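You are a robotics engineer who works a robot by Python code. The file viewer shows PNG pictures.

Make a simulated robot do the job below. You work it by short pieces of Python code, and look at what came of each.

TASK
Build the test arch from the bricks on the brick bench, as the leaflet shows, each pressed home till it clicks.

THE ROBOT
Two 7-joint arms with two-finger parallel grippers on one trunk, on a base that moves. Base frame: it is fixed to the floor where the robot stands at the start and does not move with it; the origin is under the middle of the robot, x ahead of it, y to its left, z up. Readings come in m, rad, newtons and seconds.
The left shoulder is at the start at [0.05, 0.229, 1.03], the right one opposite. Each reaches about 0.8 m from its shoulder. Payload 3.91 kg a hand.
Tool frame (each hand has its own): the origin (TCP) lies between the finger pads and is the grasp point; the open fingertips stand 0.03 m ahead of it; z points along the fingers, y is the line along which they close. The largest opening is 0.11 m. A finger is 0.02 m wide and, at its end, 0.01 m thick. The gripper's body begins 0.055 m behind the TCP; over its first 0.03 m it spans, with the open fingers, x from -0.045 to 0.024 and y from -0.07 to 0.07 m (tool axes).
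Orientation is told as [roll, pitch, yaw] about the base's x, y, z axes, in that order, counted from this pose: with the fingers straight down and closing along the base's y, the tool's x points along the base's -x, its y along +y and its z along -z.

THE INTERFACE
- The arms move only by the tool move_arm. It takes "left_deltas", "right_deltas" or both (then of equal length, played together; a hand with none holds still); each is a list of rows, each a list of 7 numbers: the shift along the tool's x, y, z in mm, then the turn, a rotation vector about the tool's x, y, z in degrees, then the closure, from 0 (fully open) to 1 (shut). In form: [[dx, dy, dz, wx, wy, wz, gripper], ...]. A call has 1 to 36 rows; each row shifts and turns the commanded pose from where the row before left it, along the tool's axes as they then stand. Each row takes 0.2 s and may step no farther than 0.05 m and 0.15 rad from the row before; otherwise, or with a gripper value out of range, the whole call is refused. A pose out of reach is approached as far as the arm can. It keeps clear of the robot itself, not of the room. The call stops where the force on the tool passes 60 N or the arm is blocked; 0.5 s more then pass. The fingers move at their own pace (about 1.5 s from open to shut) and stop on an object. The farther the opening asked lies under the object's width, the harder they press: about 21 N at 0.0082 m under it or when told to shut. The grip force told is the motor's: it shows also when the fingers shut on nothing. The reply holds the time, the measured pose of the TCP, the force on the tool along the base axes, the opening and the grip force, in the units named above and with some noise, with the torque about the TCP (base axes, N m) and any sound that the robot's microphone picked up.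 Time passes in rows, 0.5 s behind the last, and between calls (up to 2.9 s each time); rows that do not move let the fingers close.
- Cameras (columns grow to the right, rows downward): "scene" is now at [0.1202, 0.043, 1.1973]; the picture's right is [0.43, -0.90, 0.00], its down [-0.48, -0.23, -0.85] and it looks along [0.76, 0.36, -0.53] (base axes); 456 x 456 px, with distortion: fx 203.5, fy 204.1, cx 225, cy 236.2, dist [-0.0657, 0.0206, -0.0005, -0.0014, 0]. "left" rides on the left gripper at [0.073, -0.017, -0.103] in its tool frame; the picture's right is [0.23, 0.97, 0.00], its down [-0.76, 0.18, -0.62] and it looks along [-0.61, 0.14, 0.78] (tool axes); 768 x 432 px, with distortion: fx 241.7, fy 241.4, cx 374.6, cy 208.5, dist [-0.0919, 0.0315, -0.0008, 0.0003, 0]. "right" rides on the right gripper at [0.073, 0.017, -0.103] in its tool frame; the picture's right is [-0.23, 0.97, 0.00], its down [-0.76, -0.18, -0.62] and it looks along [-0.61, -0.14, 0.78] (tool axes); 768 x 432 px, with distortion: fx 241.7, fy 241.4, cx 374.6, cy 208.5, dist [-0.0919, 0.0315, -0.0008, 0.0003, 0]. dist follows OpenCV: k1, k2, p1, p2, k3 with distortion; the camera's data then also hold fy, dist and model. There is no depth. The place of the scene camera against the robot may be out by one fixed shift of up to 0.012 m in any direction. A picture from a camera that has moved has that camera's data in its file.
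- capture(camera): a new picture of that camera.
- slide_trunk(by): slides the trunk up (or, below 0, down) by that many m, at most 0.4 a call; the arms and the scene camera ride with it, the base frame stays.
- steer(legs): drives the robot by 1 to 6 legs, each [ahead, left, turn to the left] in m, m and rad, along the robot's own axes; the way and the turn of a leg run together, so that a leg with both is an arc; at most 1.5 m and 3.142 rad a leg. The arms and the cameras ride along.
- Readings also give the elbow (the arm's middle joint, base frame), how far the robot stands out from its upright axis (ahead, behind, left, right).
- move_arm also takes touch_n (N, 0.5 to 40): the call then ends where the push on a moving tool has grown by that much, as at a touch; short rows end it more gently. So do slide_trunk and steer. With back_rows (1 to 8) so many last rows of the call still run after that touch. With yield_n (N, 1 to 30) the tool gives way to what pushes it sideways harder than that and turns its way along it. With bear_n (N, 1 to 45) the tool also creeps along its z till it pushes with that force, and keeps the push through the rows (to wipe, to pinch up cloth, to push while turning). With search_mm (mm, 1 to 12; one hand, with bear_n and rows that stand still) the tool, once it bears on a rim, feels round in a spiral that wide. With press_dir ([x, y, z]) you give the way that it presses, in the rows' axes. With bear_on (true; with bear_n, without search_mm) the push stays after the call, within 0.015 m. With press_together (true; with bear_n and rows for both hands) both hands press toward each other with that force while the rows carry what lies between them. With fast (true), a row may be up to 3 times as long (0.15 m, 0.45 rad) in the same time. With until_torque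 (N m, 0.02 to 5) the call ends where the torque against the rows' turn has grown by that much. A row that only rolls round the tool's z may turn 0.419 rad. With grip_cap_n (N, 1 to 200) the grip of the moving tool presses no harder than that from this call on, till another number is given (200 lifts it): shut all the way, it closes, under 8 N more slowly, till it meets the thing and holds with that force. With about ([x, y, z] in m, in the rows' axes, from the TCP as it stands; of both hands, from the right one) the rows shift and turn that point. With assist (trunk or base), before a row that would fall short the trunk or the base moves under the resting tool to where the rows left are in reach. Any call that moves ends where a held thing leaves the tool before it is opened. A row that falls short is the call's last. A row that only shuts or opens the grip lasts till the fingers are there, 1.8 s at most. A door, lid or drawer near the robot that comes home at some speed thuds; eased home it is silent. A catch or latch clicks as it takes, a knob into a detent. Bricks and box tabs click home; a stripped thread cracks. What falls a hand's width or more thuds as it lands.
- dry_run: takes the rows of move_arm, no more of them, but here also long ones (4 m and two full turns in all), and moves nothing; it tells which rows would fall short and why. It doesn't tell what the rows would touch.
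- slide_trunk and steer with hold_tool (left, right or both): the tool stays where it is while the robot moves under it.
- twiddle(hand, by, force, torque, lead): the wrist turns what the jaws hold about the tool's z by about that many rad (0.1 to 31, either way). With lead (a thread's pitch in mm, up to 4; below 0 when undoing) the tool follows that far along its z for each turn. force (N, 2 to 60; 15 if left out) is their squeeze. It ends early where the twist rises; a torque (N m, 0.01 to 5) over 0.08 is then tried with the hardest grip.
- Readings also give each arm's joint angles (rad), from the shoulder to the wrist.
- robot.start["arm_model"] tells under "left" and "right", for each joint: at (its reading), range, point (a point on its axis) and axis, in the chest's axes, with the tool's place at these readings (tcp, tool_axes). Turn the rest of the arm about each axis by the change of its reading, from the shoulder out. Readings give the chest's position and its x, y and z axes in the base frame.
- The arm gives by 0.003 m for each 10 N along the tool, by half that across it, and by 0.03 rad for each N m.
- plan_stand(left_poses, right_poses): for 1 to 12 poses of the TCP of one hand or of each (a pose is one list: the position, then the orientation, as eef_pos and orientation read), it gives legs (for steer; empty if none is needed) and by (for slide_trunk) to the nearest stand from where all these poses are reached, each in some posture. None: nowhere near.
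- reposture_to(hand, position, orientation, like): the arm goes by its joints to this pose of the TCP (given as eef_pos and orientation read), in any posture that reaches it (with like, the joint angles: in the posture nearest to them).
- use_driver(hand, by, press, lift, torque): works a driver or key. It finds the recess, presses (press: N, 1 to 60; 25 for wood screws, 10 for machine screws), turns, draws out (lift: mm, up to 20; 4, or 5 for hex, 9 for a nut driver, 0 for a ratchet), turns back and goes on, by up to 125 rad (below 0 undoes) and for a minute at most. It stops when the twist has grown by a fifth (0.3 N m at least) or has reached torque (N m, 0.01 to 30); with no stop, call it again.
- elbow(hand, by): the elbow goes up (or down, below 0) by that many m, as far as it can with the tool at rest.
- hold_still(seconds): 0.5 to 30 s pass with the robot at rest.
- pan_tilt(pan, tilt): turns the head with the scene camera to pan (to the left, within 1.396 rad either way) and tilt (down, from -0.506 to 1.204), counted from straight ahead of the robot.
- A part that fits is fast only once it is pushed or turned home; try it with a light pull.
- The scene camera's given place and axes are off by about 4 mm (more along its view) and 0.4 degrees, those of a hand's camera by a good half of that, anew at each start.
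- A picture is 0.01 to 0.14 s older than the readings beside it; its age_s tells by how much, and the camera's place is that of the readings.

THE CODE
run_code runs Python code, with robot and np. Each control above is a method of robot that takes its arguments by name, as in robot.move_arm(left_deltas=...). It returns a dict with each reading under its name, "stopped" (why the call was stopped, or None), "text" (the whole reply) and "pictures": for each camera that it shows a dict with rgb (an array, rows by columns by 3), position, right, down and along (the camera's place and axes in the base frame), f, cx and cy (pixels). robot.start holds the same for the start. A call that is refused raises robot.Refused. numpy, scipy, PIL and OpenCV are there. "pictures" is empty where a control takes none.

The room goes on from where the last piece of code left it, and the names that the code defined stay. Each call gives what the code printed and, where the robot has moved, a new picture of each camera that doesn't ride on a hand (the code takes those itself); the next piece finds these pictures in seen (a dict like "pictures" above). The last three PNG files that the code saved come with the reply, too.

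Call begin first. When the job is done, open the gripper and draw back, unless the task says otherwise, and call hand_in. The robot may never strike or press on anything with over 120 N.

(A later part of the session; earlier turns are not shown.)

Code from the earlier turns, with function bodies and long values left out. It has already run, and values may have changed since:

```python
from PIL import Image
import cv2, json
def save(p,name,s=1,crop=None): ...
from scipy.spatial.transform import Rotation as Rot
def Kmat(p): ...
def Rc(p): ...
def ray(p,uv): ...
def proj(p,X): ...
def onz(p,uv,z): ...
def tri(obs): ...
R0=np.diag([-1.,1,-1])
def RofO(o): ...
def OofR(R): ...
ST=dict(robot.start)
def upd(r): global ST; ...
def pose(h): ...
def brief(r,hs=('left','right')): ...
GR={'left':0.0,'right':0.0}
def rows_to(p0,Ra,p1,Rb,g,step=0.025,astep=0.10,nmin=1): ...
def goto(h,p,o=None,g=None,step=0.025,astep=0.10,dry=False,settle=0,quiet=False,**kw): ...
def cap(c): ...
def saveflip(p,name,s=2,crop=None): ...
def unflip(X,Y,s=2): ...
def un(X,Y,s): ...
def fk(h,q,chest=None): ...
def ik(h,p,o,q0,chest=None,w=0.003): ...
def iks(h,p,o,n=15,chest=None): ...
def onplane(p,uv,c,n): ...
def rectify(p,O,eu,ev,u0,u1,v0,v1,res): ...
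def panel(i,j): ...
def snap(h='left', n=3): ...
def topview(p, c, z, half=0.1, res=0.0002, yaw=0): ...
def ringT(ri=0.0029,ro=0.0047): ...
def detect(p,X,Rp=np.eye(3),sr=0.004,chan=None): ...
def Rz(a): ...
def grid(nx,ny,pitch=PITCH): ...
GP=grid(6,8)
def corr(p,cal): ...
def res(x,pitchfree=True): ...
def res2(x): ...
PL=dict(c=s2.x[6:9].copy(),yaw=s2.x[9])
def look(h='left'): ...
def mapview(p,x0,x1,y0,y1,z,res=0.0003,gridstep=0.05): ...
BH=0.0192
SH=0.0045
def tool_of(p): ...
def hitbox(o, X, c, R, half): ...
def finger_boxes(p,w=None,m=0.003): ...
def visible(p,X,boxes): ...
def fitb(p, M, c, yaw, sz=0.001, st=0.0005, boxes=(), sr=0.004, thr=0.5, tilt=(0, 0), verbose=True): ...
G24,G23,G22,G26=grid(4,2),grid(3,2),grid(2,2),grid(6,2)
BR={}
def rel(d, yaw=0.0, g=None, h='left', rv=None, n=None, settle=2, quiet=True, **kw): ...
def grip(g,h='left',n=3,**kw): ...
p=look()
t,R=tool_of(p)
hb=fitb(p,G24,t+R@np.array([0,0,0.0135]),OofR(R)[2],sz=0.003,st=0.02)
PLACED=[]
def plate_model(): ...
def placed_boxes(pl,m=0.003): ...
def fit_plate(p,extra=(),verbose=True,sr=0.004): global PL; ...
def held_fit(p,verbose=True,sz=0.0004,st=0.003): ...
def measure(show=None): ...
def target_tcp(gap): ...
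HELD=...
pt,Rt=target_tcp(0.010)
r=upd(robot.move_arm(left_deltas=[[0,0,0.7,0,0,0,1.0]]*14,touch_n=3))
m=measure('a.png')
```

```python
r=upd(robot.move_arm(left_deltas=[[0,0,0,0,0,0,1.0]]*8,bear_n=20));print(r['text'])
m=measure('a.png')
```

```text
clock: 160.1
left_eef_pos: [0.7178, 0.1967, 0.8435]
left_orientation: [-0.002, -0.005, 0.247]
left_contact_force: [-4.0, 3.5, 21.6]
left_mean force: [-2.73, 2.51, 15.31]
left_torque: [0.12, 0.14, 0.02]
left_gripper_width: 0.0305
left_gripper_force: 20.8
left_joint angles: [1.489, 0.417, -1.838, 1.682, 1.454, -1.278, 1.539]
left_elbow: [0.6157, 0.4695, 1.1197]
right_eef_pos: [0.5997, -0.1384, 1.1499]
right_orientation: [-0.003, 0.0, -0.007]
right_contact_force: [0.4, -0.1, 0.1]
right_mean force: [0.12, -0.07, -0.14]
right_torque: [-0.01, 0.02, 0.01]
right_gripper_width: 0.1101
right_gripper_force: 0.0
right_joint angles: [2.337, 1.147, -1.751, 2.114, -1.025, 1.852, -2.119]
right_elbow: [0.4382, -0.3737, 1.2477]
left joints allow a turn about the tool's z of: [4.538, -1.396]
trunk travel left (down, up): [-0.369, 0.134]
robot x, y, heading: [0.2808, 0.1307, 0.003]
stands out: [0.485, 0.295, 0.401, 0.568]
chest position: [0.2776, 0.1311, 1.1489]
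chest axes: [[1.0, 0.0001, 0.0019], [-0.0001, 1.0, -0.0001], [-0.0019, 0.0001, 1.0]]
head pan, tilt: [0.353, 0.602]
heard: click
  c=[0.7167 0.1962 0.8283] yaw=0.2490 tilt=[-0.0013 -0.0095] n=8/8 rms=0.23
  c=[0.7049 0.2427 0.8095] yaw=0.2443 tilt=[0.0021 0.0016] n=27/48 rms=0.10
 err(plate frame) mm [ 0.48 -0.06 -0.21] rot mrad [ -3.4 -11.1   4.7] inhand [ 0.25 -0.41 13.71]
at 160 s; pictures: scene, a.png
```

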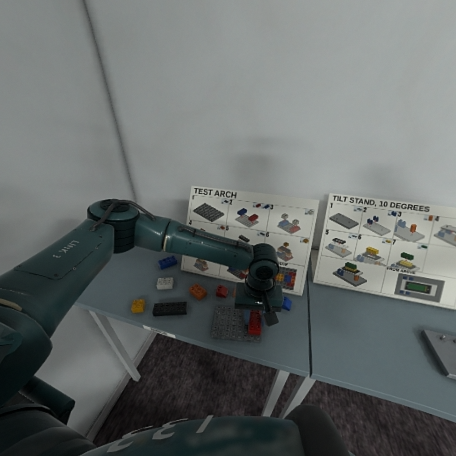

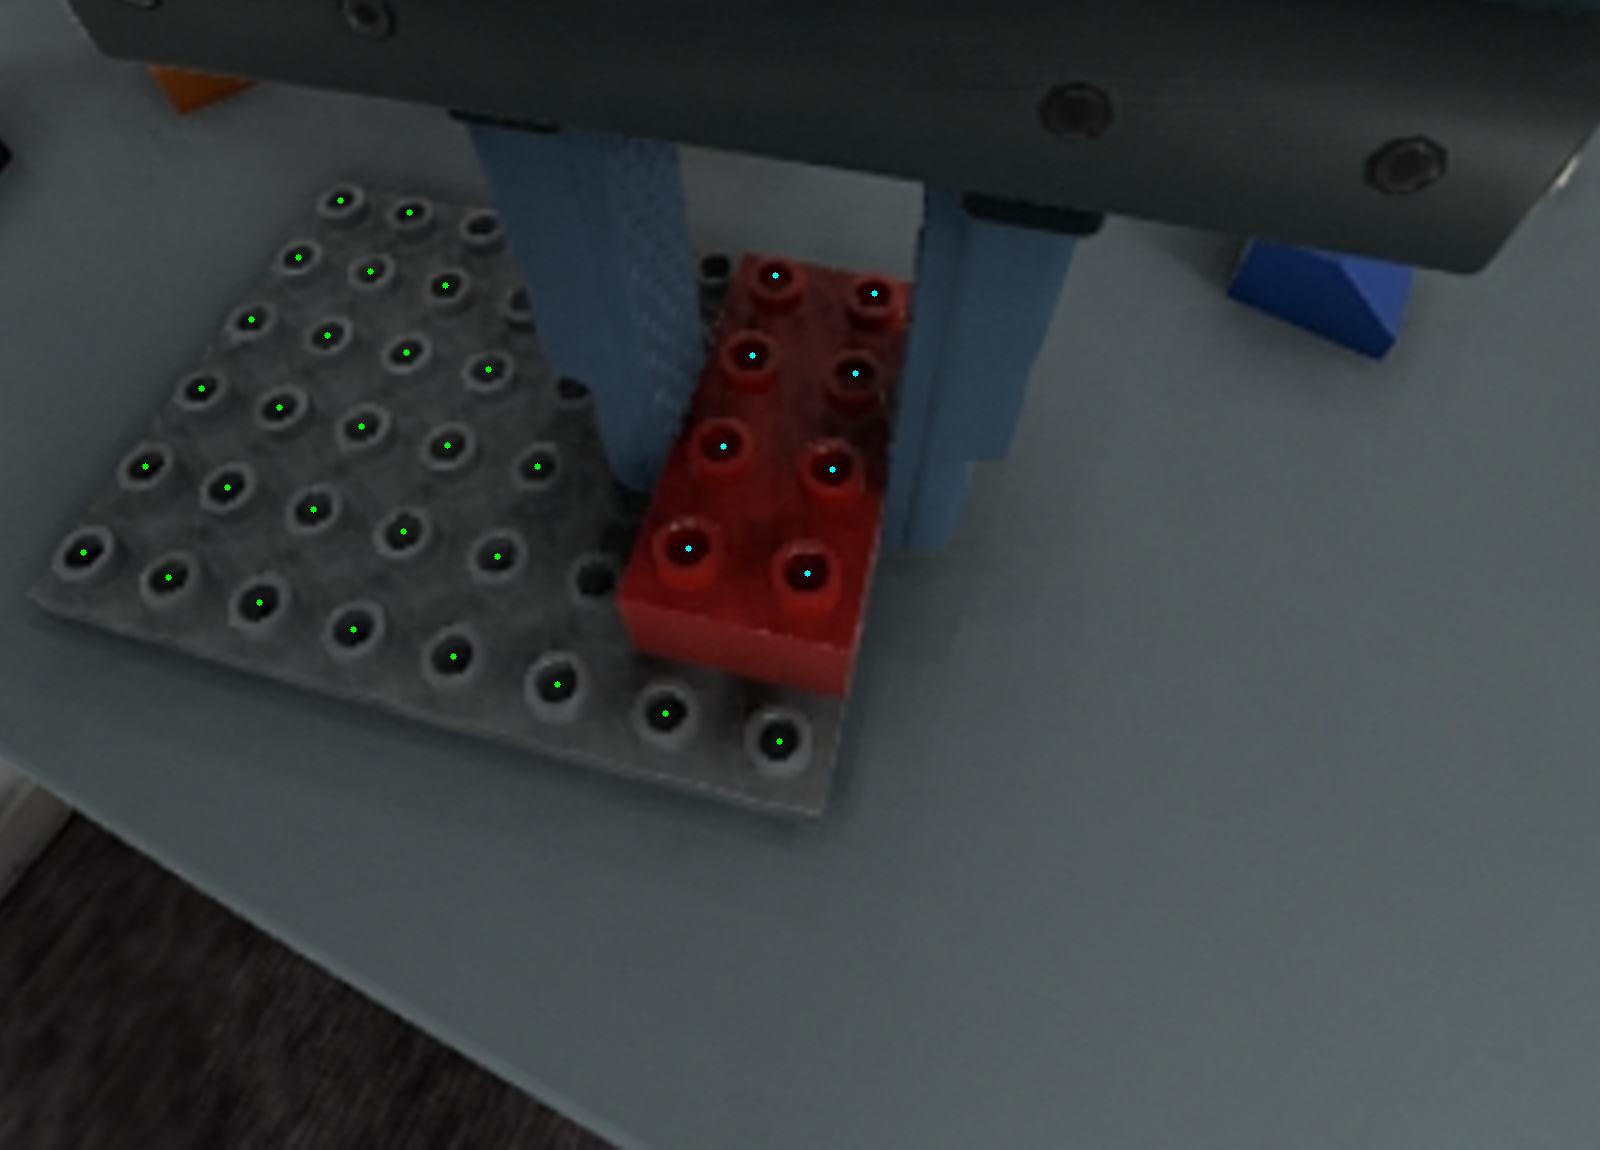

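```python
def release(g=0.55,up=0.05):
    r=upd(robot.hold_still(seconds=0.5));F=np.array(r.get('left_mean force',r['left_contact_force']));print('F',F)
    if F[2]>5:
        rel([F[0]*0.00012,F[1]*0.00012,(F[2]-3)*0.00028],quiet=False)
    grip(g)
    rel([0,0,up],settle=1)
def commit():
    Rr_=Rz(HELD['tyaw']);hs=np.abs(Rr_[:2,:2]@np.array(HELD['hs']))
    PLACED.append((HELD['name'],HELD['tc'],HELD['layer'],hs,HELD['M']@Rr_.T))
release();commit()
p=look();pl=fit_plate(p);PL=pl
saveflip(p,'a.png',2)
```

```text
F [-4.4   3.7  20.56]
t=161.3 stopped=None 
 left p=[0.718, 0.1964, 0.8435] o=[-0.003, -0.009, 0.247] F=[0.2, 1.2, 7.5] T=[0.01, 0.1, 0.0] w=0.0305 gf=20.5 el=[0.6197, 0.4683, 1.1192]
 EXTRA: left joints allow a turn about the tool's z of: [4.538, -1.396]
t=162.7 stopped=None 
 left p=[0.7183, 0.1966, 0.8439] o=[-0.005, -0.005, 0.246] F=[0.2, -0.5, -0.1] T=[0.02, -0.01, 0.04] w=0.0496 gf=0.2 el=[0.6197, 0.4683, 1.1192]
 EXTRA: left joints allow a turn about the tool's z of: [4.538, -1.396]
  c=[0.7051 0.2432 0.8096] yaw=0.2443 tilt=[-0.0001  0.0008] n=37/48 rms=0.11
at 165 s; pictures: scene, a.png
```

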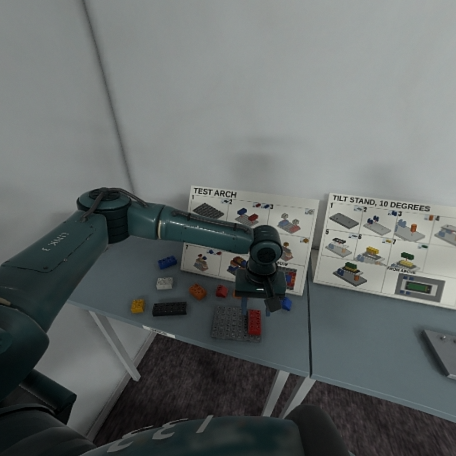

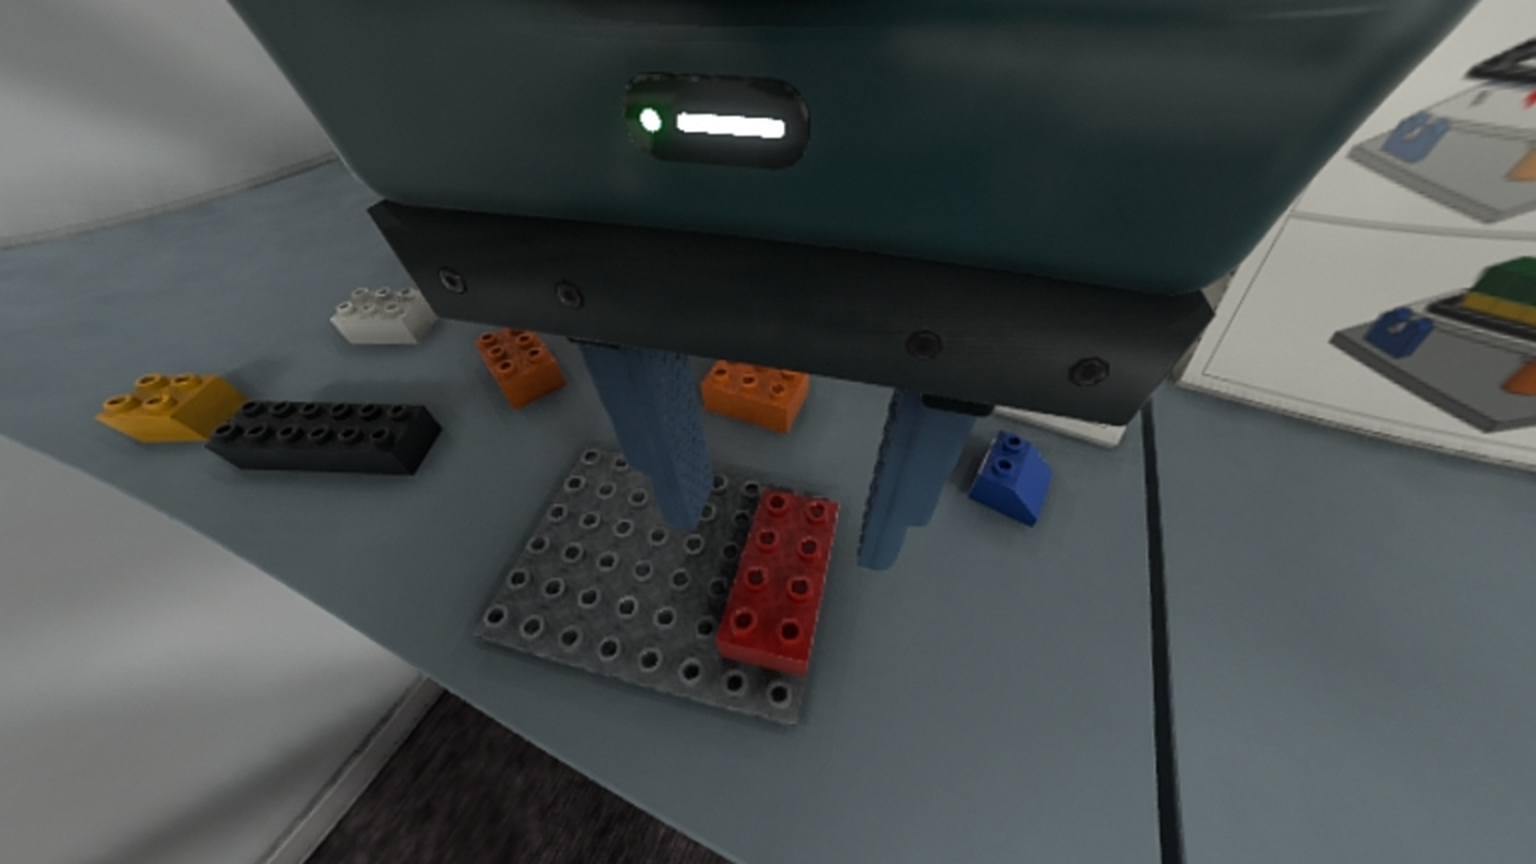

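```python
ZG=0.8365
def hover(name,M,gy_off=0.0,z=0.885,g=0.53,via=0.93):
    b=BR[name];p0,R=pose('left');o=[0,0,b['yaw']+gy_off]
    if p0[2]<via-0.005: goto('left',[p0[0],p0[1],via],quiet=True)
    r=goto('left',[b['c'][0],b['c'][1],via],o,g=g,quiet=True,astep=0.14)
    if r['stopped'] or 'reach' in r['text']: brief(r,('left',));return
    goto('left',[b['c'][0],b['c'][1],z],o,step=0.01,settle=2,touch_n=3)
    p=look();saveflip(p,'a.png',2)
    BR[name]=fitb(p,M,np.r_[b['c'][:2],0.8228],b['yaw'],sz=0.001,boxes=finger_boxes(p,m=0.001))
    t,R=tool_of(p);print('tool',t,OofR(R))
goto('left',[0.76,0.45,0.94],[0,0,-0.3],quiet=True)
hover('blue',G24)
```

```text
t=171.6 stopped=None 
 left p=[0.8513, 0.5604, 0.8852] o=[-0.002, 0.001, -0.657] F=[0.4, 1.0, 0.0] T=[0.01, 0.01, 0.0] w=0.0513 gf=0.1 el=[0.558, 0.5739, 1.1325]
 EXTRA: left joints allow a turn about the tool's z of: [2.443, -3.491]
  c=[0.8471 0.5589 0.822 ] yaw=-0.6598 tilt=[ 0. -0.] n=8/8 rms=0.10
tool [0.8493 0.5585 0.8831] [-0.0028  0.0008 -0.6572]
at 172 s; pictures: scene, a.png
```

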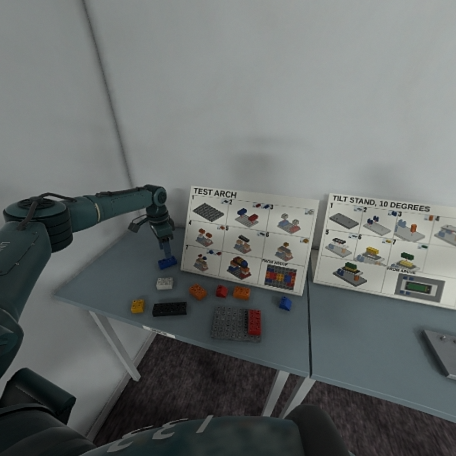

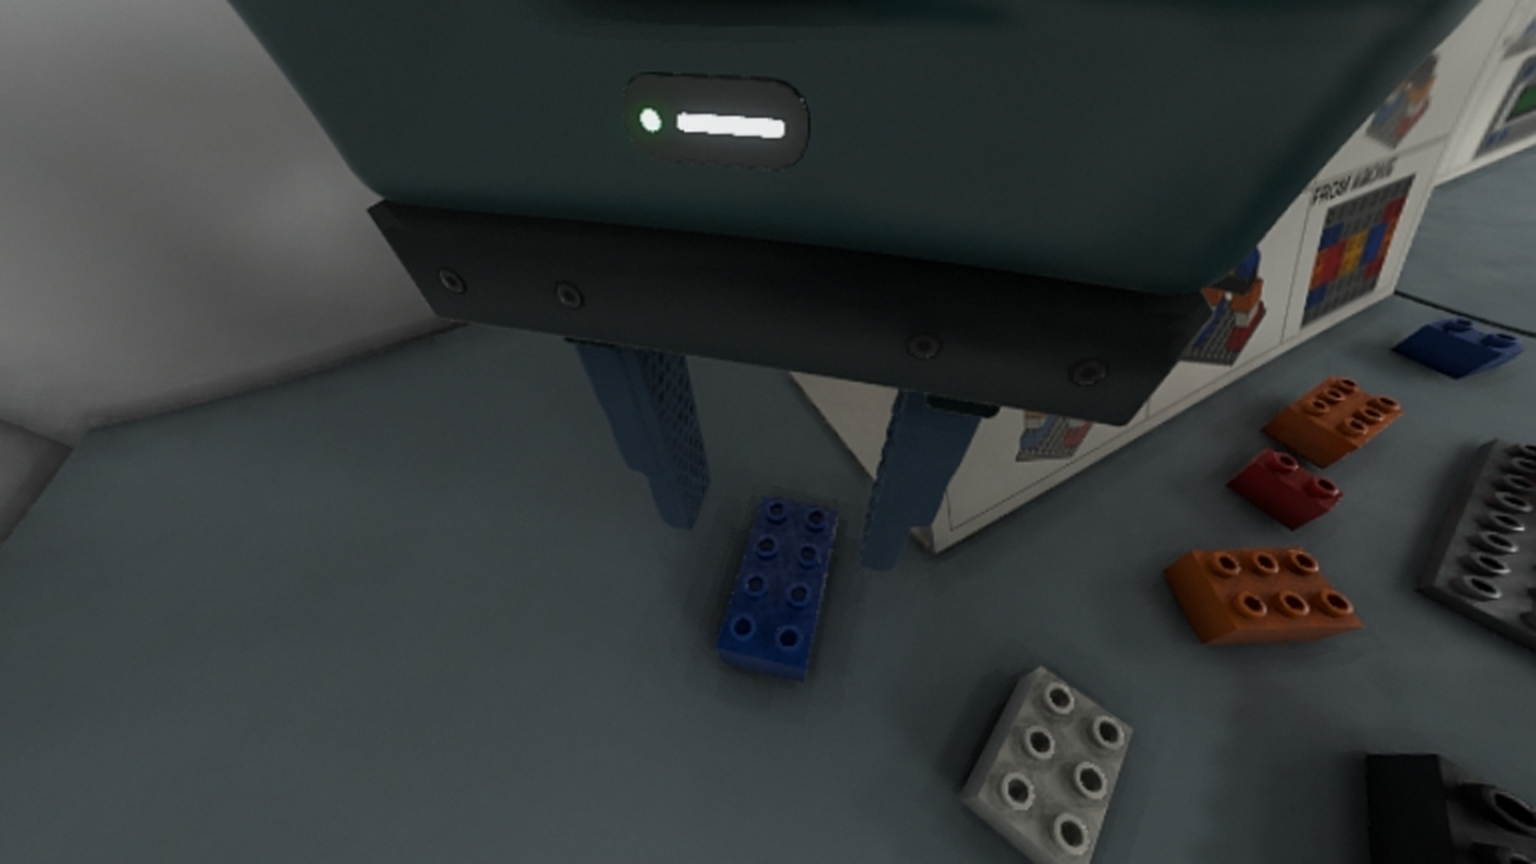

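```python
def descend(name,M,gy_off=0.0,off=(0,0),zoff=0.0137):
    # off: where the TCP should be from the studs' centre, in the brick's frame
    for it in range(2):
        p=look();b=fitb(p,M,np.r_[BR[name]['c'][:2],0.8228],BR[name]['yaw'],sz=0.001,boxes=finger_boxes(p,m=0.0005));BR[name]=b
        t,R=tool_of(p);o=OofR(R)
        d=b['c']+Rz(b['yaw'])@np.array([off[0],off[1],zoff])-t
        rv=Rot.from_matrix(RofO([0,0,b['yaw']+gy_off])@R.T).as_rotvec()
        print(' d',np.round(d*1000,1),'rv',np.round(rv*1000,1))
        if it==1 and np.abs(d).max()<0.0008 and np.abs(rv).max()<0.008: break
        r=rel(d,rv=rv,touch_n=3,n=int(np.linalg.norm(d)/0.005)+1)
        if r['stopped']: return False
    return True
def take(name,M,hs,gy_off=0.0,lift=0.05):
    global HELD
    p=look();b=fitb(p,M,np.r_[BR[name]['c'][:2],0.8228],BR[name]['yaw'],sz=0.001,boxes=finger_boxes(p,m=0.0005))
    t,R=tool_of(p);off=R.T@(b['c']-t);print('before grip',np.round(off*1000,2),t)
    grip(1.0)
    rel([0,0,lift])
    HELD=dict(name=name,M=M,hs=hs,Rrel=(Rz(gy_off)@R0).T,off=off)
    p=look();hb=held_fit(p,sz=0.0005);HELD['off']=hb['off'];print('in hand',np.round(hb['off']*1000,2),'w',ST['left_gripper_width'])
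    saveflip(p,'a.png',2)
if descend('blue',G24): take('blue',G24,(0.032,0.016))
```

```text
c=[0.8471 0.5589 0.8221] yaw=-0.6602 tilt=[0. 0.] n=8/8 rms=0.09
 d [ -2.2   0.4 -47.3] rv [ 1.8 -2.3 -2.9]
  c=[0.8481 0.5597 0.8223] yaw=-0.6566 tilt=[-0. -0.] n=8/8 rms=0.15
 d [-0.4  0.4 -1.1] rv [-9.2  2.5  8.3]
  c=[0.8478 0.5607 0.8234] yaw=-0.6570 tilt=[ 0. -0.] n=8/8 rms=0.12
before grip [ 0.63 -0.06 13.62] [0.8484 0.5604 0.837 ]
t=176.4 stopped=None 
 left p=[0.8483, 0.5617, 0.8372] o=[-0.002, 0.0, -0.656] F=[-0.3, -0.3, -0.1] T=[-0.02, -0.02, -0.01] w=0.0306 gf=21.3 el=[0.5575, 0.5654, 1.1127]
 EXTRA: left joints allow a turn about the tool's z of: [2.443, -3.491]
  c=[0.848  0.5605 0.8736] yaw=-0.6559 tilt=[-0.0014 -0.0012] n=8/8 rms=0.22
in hand [ 0.3  -0.33 13.55] w 0.0306
at 178 s; pictures: scene, a.png
```

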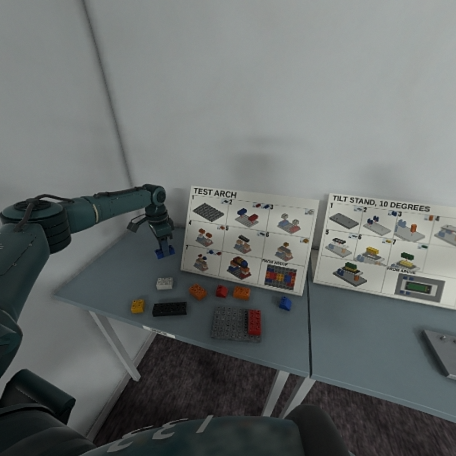

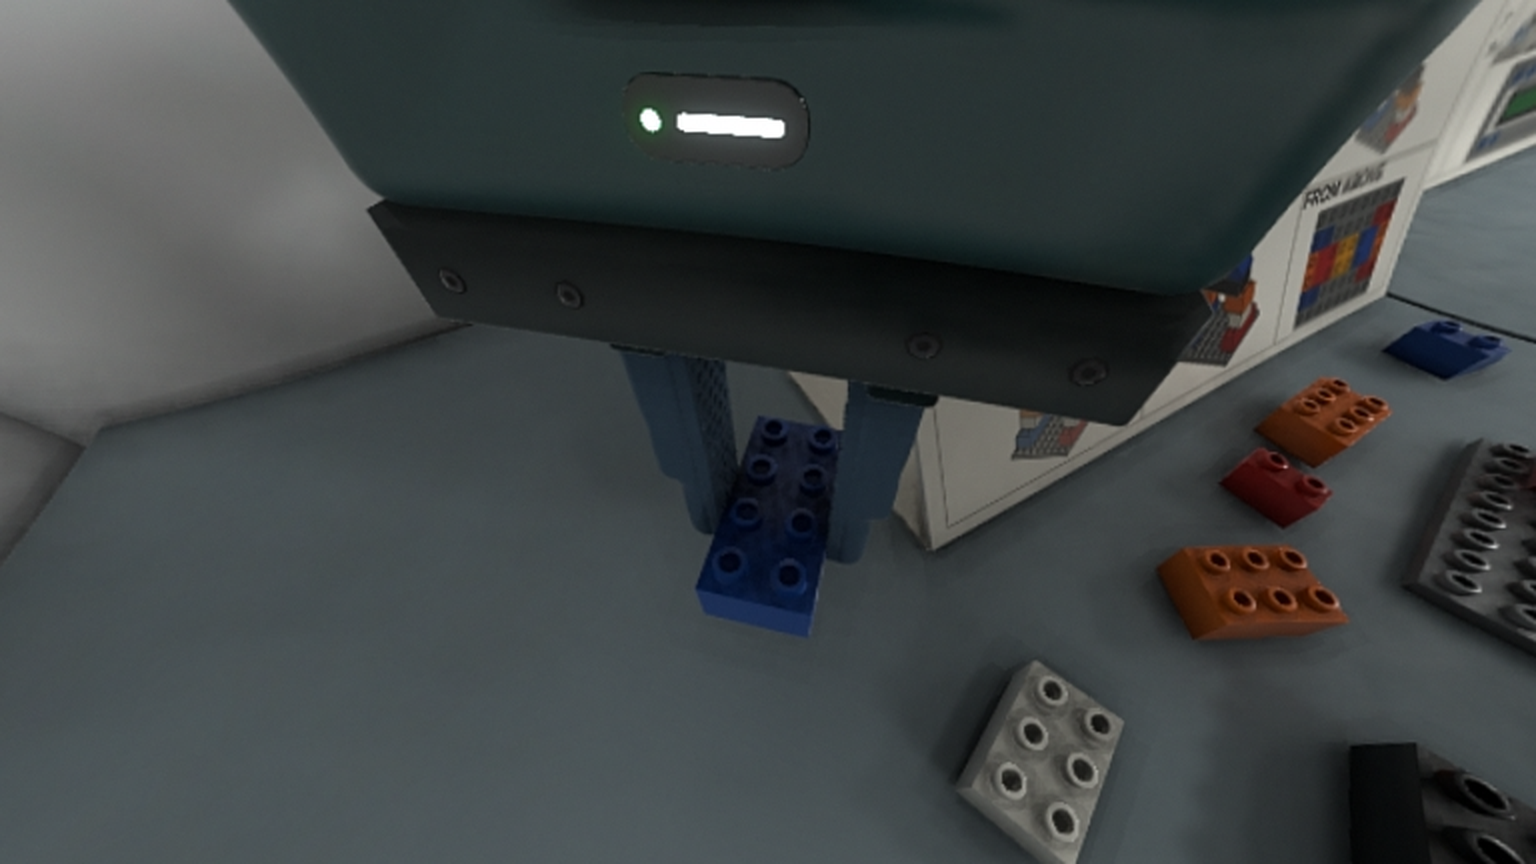

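```python
def align(tol=0.00045,gap=0.0065,maxit=5):
    for it in range(maxit):
        m=measure('a.png')
        dz=gap-m['e'][2]
        if np.hypot(*m['e'][:2])<tol and abs(m['rv'][2])<0.008 and abs(dz)<0.0015: break
        t,R=tool_of(m['p']);tl=Rot.from_matrix(target_tcp(0)[1]@R.T).as_rotvec()
        rv=np.array([tl[0] if abs(tl[0])>0.005 else 0,tl[1] if abs(tl[1])>0.005 else 0,-m['rv'][2] if abs(m['rv'][2])>0.004 else 0])
        rel([-m['eb'][0],-m['eb'][1],dz if abs(dz)>0.001 else 0],rv=rv,settle=3)
    return m
def touch():
    r=upd(robot.move_arm(left_deltas=[[0,0,0.7,0,0,0,1.0]]*14,touch_n=3));brief(r,('left',))
    return measure('a.png')
def press(N=20,n=8):
    r=upd(robot.move_arm(left_deltas=[[0,0,0,0,0,0,GR['left']]]*n,bear_n=N));brief(r,('left',))
    return measure('a.png')
HELD.update(tc=(0,0.048),layer=1,tyaw=0.0)
goto('left',[0.77,0.52,0.91],[0,0,-0.4],quiet=True)
pt,Rt=target_tcp(0.05);goto('left',pt,Rt,quiet=True)
pt,Rt=target_tcp(0.011);goto('left',pt,Rt,settle=3,step=0.01)
m=align();m=touch()
```

```text
t=183.1 stopped=None 
 left p=[0.695, 0.2909, 0.8528] o=[-0.002, 0.0, 0.249] F=[0.8, -0.1, -0.5] T=[0.03, 0.0, 0.01] w=0.0306 gf=21.4 el=[0.568, 0.5491, 1.1281]
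 EXTRA: left joints allow a turn about the tool's z of: [4.363, -1.571]
  c=[0.6945 0.2902 0.8388] yaw=0.2487 tilt=[-0.0028 -0.0033] n=8/8 rms=0.23
  c=[0.706  0.2426 0.8091] yaw=0.2486 tilt=[-0.0024 -0.0031] n=31/48 rms=0.18
 err(plate frame) mm [ 0.68  0.89 10.7 ] rot mrad [-0.4 -0.2  0.1] inhand [ 0.48 -0.42 13.38]
  c=[0.694  0.29   0.8356] yaw=0.2498 tilt=[-0.0036 -0.0027] n=8/8 rms=0.22
  c=[0.7065 0.2428 0.8098] yaw=0.2499 tilt=[-0.0028 -0.003 ] n=30/48 rms=0.17
 err(plate frame) mm [-0.38  0.77  6.72] rot mrad [-0.8  0.3 -0.1] inhand [ 0.51 -0.42 13.38]
  c=[0.693  0.2883 0.8348] yaw=0.2470 tilt=[-0.0003 -0.0019] n=8/8 rms=0.22
  c=[0.7051 0.2421 0.8088] yaw=0.2463 tilt=[-0.001 -0.002] n=30/48 rms=0.18
 err(plate frame) mm [-0.37 -0.24  6.9 ] rot mrad [0.7 0.1 0.6] inhand [ 0.51 -0.42 13.38]
t=186.4 stopped=stopped in row 5 (left hand): the force on the tool changed by as much as was asked; the commanded pose now lies on the row's line, as far along as the tool got 
 left p=[0.6942, 0.2893, 0.8482] o=[-0.002, 0.002, 0.249] F=[0.9, 0.2, -1.1] T=[0.03, 0.02, 0.04] w=0.0306 gf=21.4 el=[0.5741, 0.5475, 1.1245]
 EXTRA: left joints allow a turn about the tool's z of: [4.363, -1.571] | stopped in row 5 (left hand): the force on the tool changed by as much as was asked; the commanded pose now lies on the row's line, as far along as the tool got
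  c=[0.6944 0.2879 0.8345] yaw=0.2475 tilt=[-0.0022 -0.0028] n=8/8 rms=0.22
  c=[0.7054 0.2419 0.8103] yaw=0.2474 tilt=[-0.0014 -0.0034] n=30/48 rms=0.17
 err(plate frame) mm [ 0.73 -0.76  5.13] rot mrad [-0.7  0.5  0.1] inhand [ 0.49 -0.42 13.4 ]
at 186 s; pictures: scene, a.png
```

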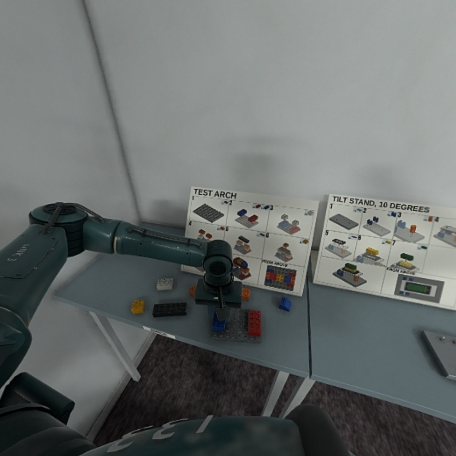

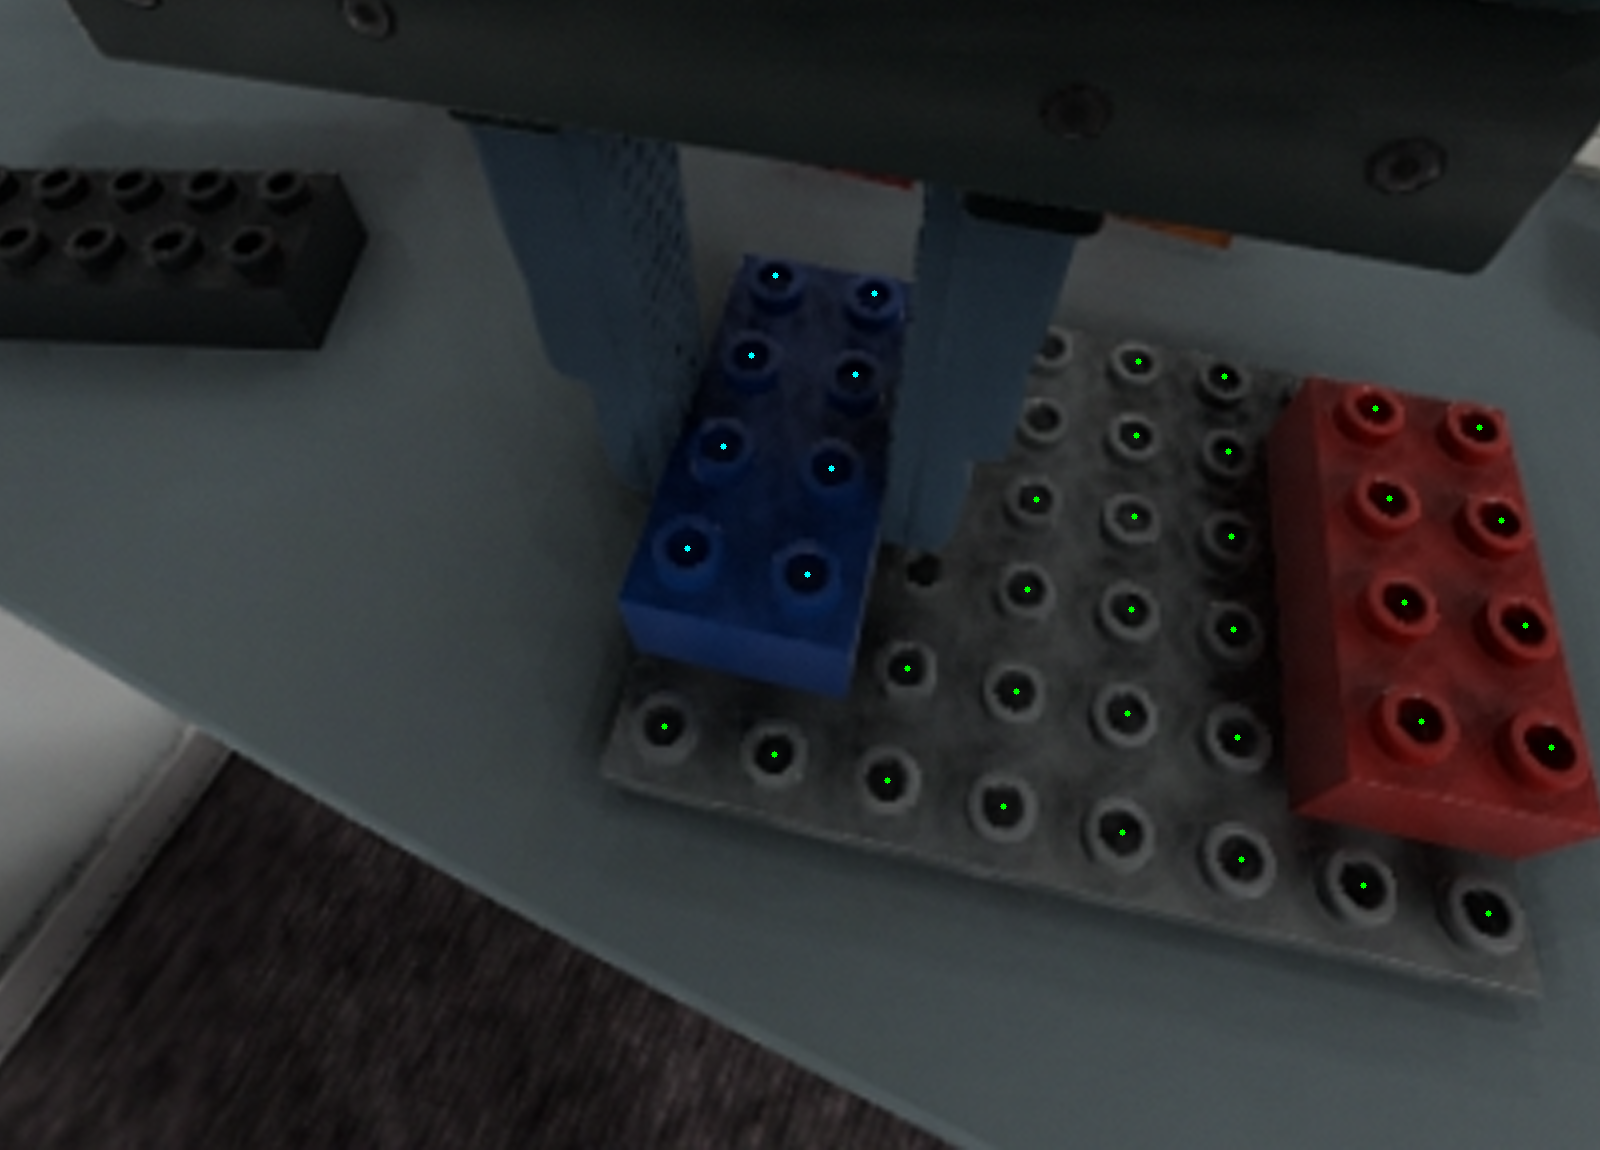

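```python
rel([-m['eb'][0],-m['eb'][1],0],settle=3);m=measure()
m=touch()
```

```text
c=[0.6927 0.2887 0.8331] yaw=0.2493 tilt=[-0.0018 -0.0041] n=8/8 rms=0.21
  c=[0.7051 0.2421 0.809 ] yaw=0.2494 tilt=[-0.0012 -0.0038] n=30/48 rms=0.19
 err(plate frame) mm [-0.39  0.16  5.05] rot mrad [-0.6 -0.3 -0.1] inhand [ 0.49 -0.42 13.41]
t=188.8 stopped=stopped in row 5 (left hand): the force on the tool changed by as much as was asked; the commanded pose now lies on the row's line, as far along as the tool got 
 left p=[0.6944, 0.2904, 0.8466] o=[-0.002, 0.0, 0.249] F=[0.6, -0.8, -0.3] T=[0.02, -0.01, 0.01] w=0.0306 gf=21.1 el=[0.5728, 0.5516, 1.1257]
 EXTRA: left joints allow a turn about the tool's z of: [4.363, -1.571] | stopped in row 5 (left hand): the force on the tool changed by as much as was asked; the commanded pose now lies on the row's line, as far along as the tool got
  c=[0.6921 0.2885 0.8315] yaw=0.2475 tilt=[-0.0032 -0.0035] n=8/8 rms=0.23
  c=[0.7041 0.2421 0.8081] yaw=0.2472 tilt=[-0.0027 -0.0019] n=30/48 rms=0.17
 err(plate frame) mm [-0.25 -0.21  4.31] rot mrad [-0.5 -1.6  0.4] inhand [ 0.47 -0.42 13.43]
at 189 s; pictures: scene, a.png
```

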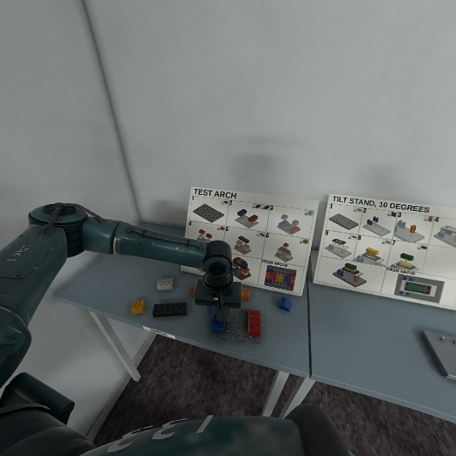

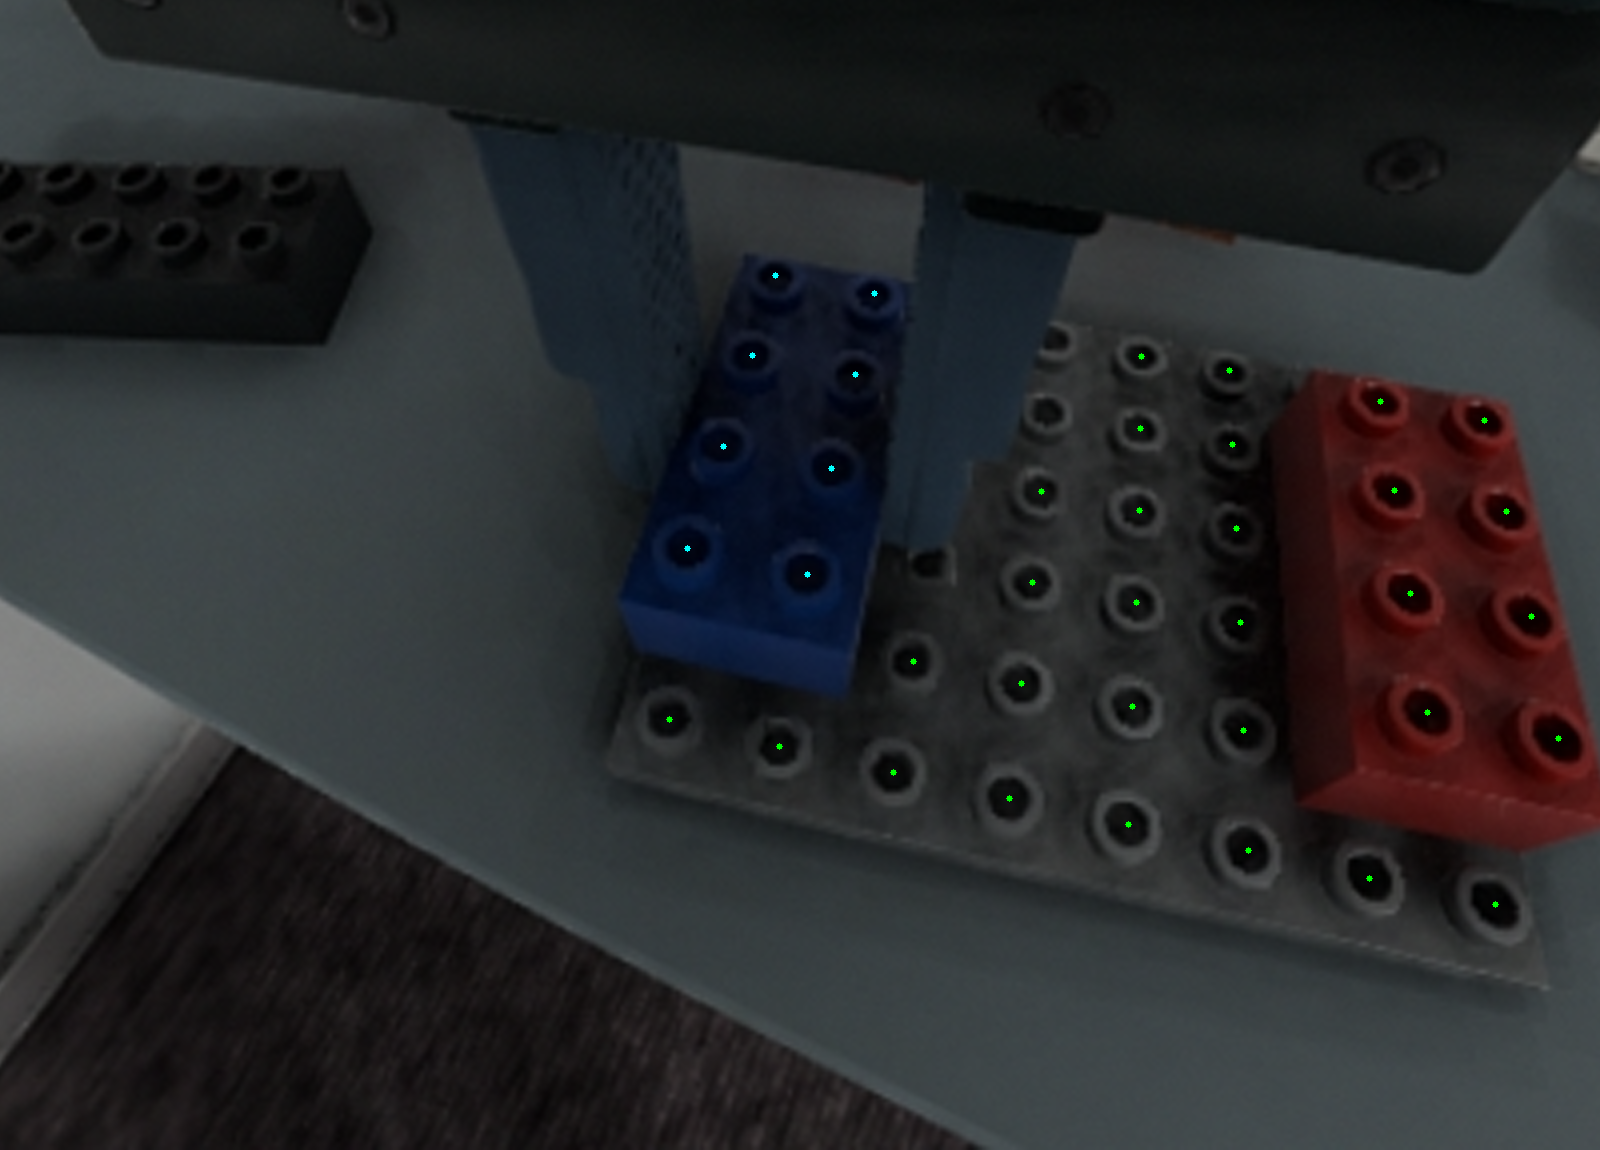

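```python
m=press()
```

```text
t=190.5 stopped=None 
 left p=[0.6935, 0.29, 0.8456] o=[-0.002, -0.002, 0.249] F=[-2.4, 2.0, 19.0] T=[0.11, 0.16, 0.04] w=0.0306 gf=21.0 el=[0.5695, 0.5513, 1.1209]
 EXTRA: left joints allow a turn about the tool's z of: [4.363, -1.571]
  c=[0.6928 0.2889 0.8318] yaw=0.2466 tilt=[-0.0029 -0.0062] n=8/8 rms=0.20
  c=[0.7048 0.2425 0.809 ] yaw=0.2461 tilt=[-0.0019 -0.0028] n=30/48 rms=0.16
 err(plate frame) mm [-0.25 -0.23  3.7 ] rot mrad [-1.1 -3.4  0.5] inhand [ 0.47 -0.41 13.43]
at 191 s; pictures: scene, a.png
```

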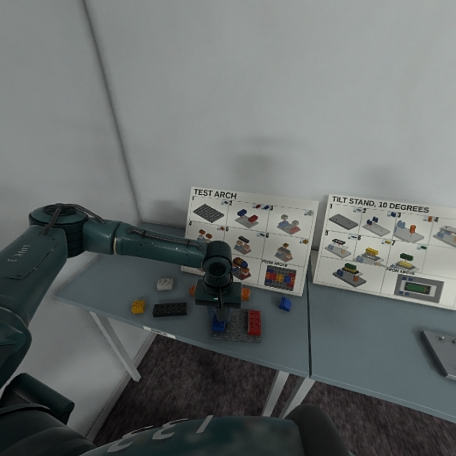

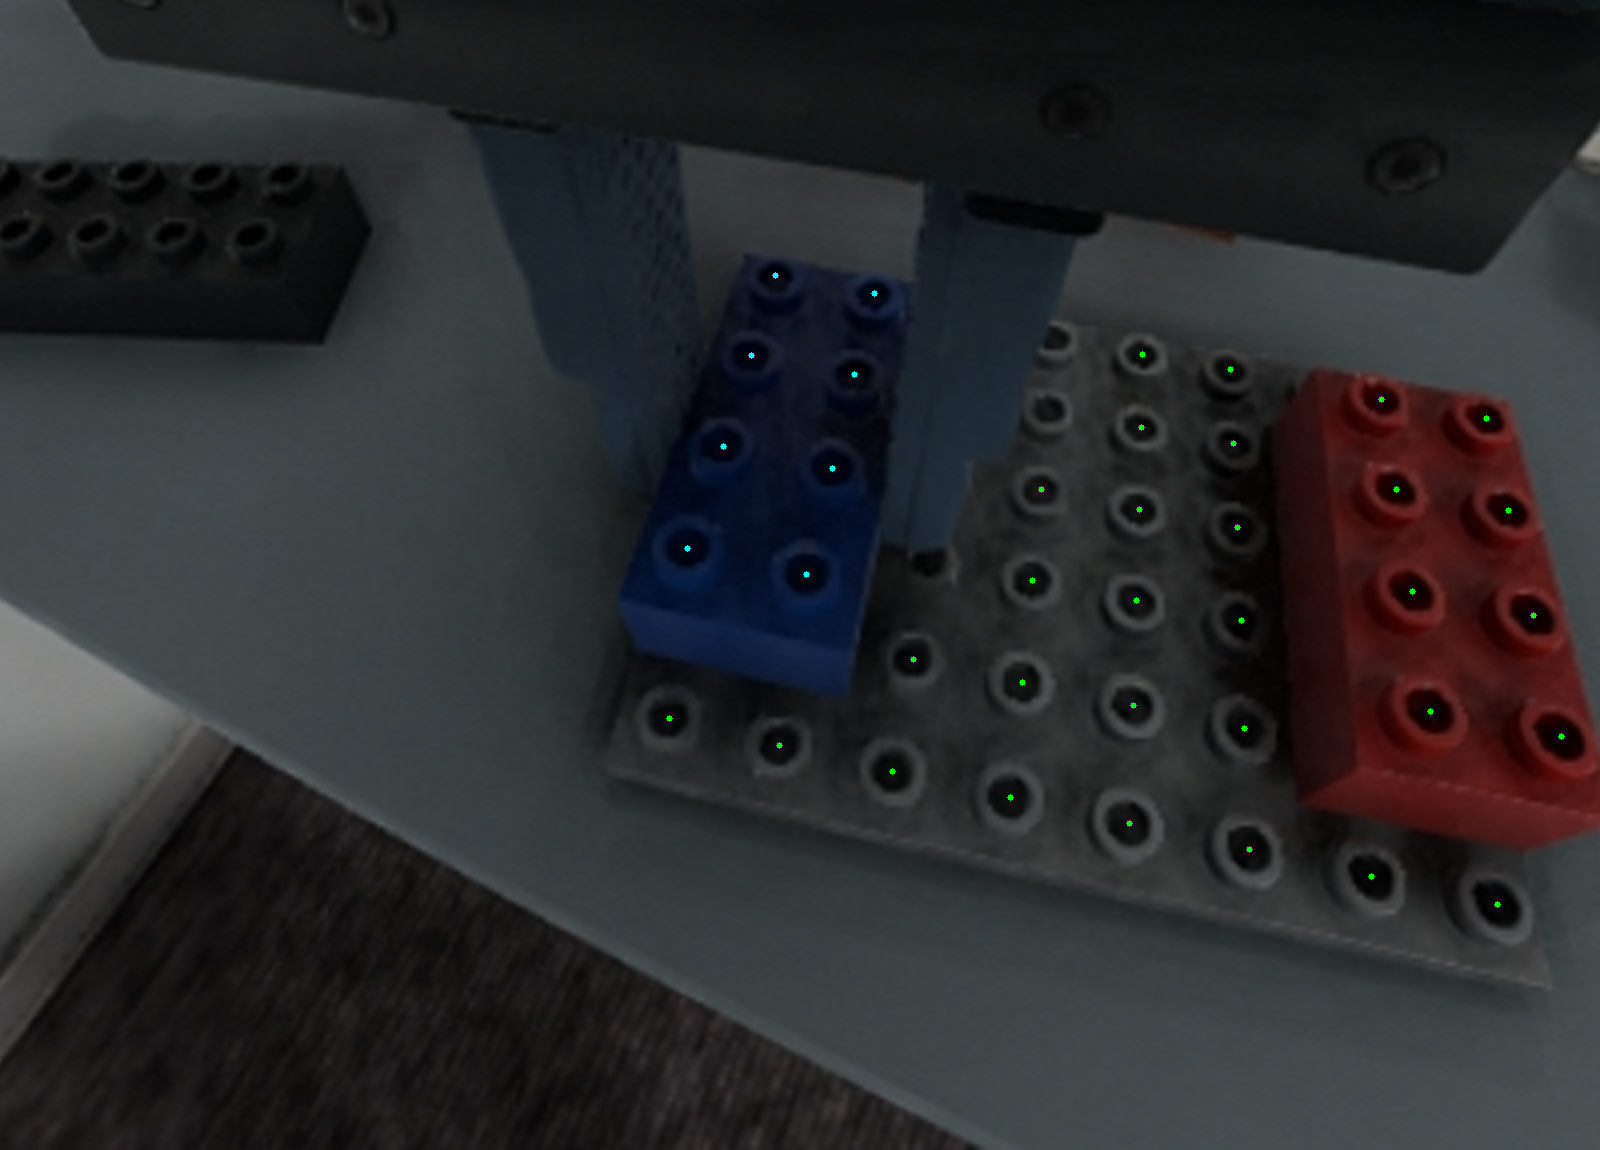

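```python
m=press(26)
```

```text
t=192.3 stopped=None 
 left p=[0.6944, 0.2891, 0.8412] o=[-0.002, -0.004, 0.248] F=[-4.4, 3.6, 24.8] T=[0.13, 0.15, 0.02] w=0.0306 gf=20.5 el=[0.5698, 0.5512, 1.12]
 EXTRA: left joints allow a turn about the tool's z of: [4.363, -1.571] | heard: click
  c=[0.6924 0.2885 0.8279] yaw=0.2463 tilt=[-0.0016 -0.0081] n=8/8 rms=0.21
  c=[0.7041 0.242  0.8085] yaw=0.2474 tilt=[-0.0019 -0.0025] n=30/48 rms=0.19
 err(plate frame) mm [ 0.2  -0.15  0.3 ] rot mrad [ 0.3 -5.7 -1.1] inhand [ 0.24 -0.32 12.5 ]
at 192 s; pictures: scene, a.png
```

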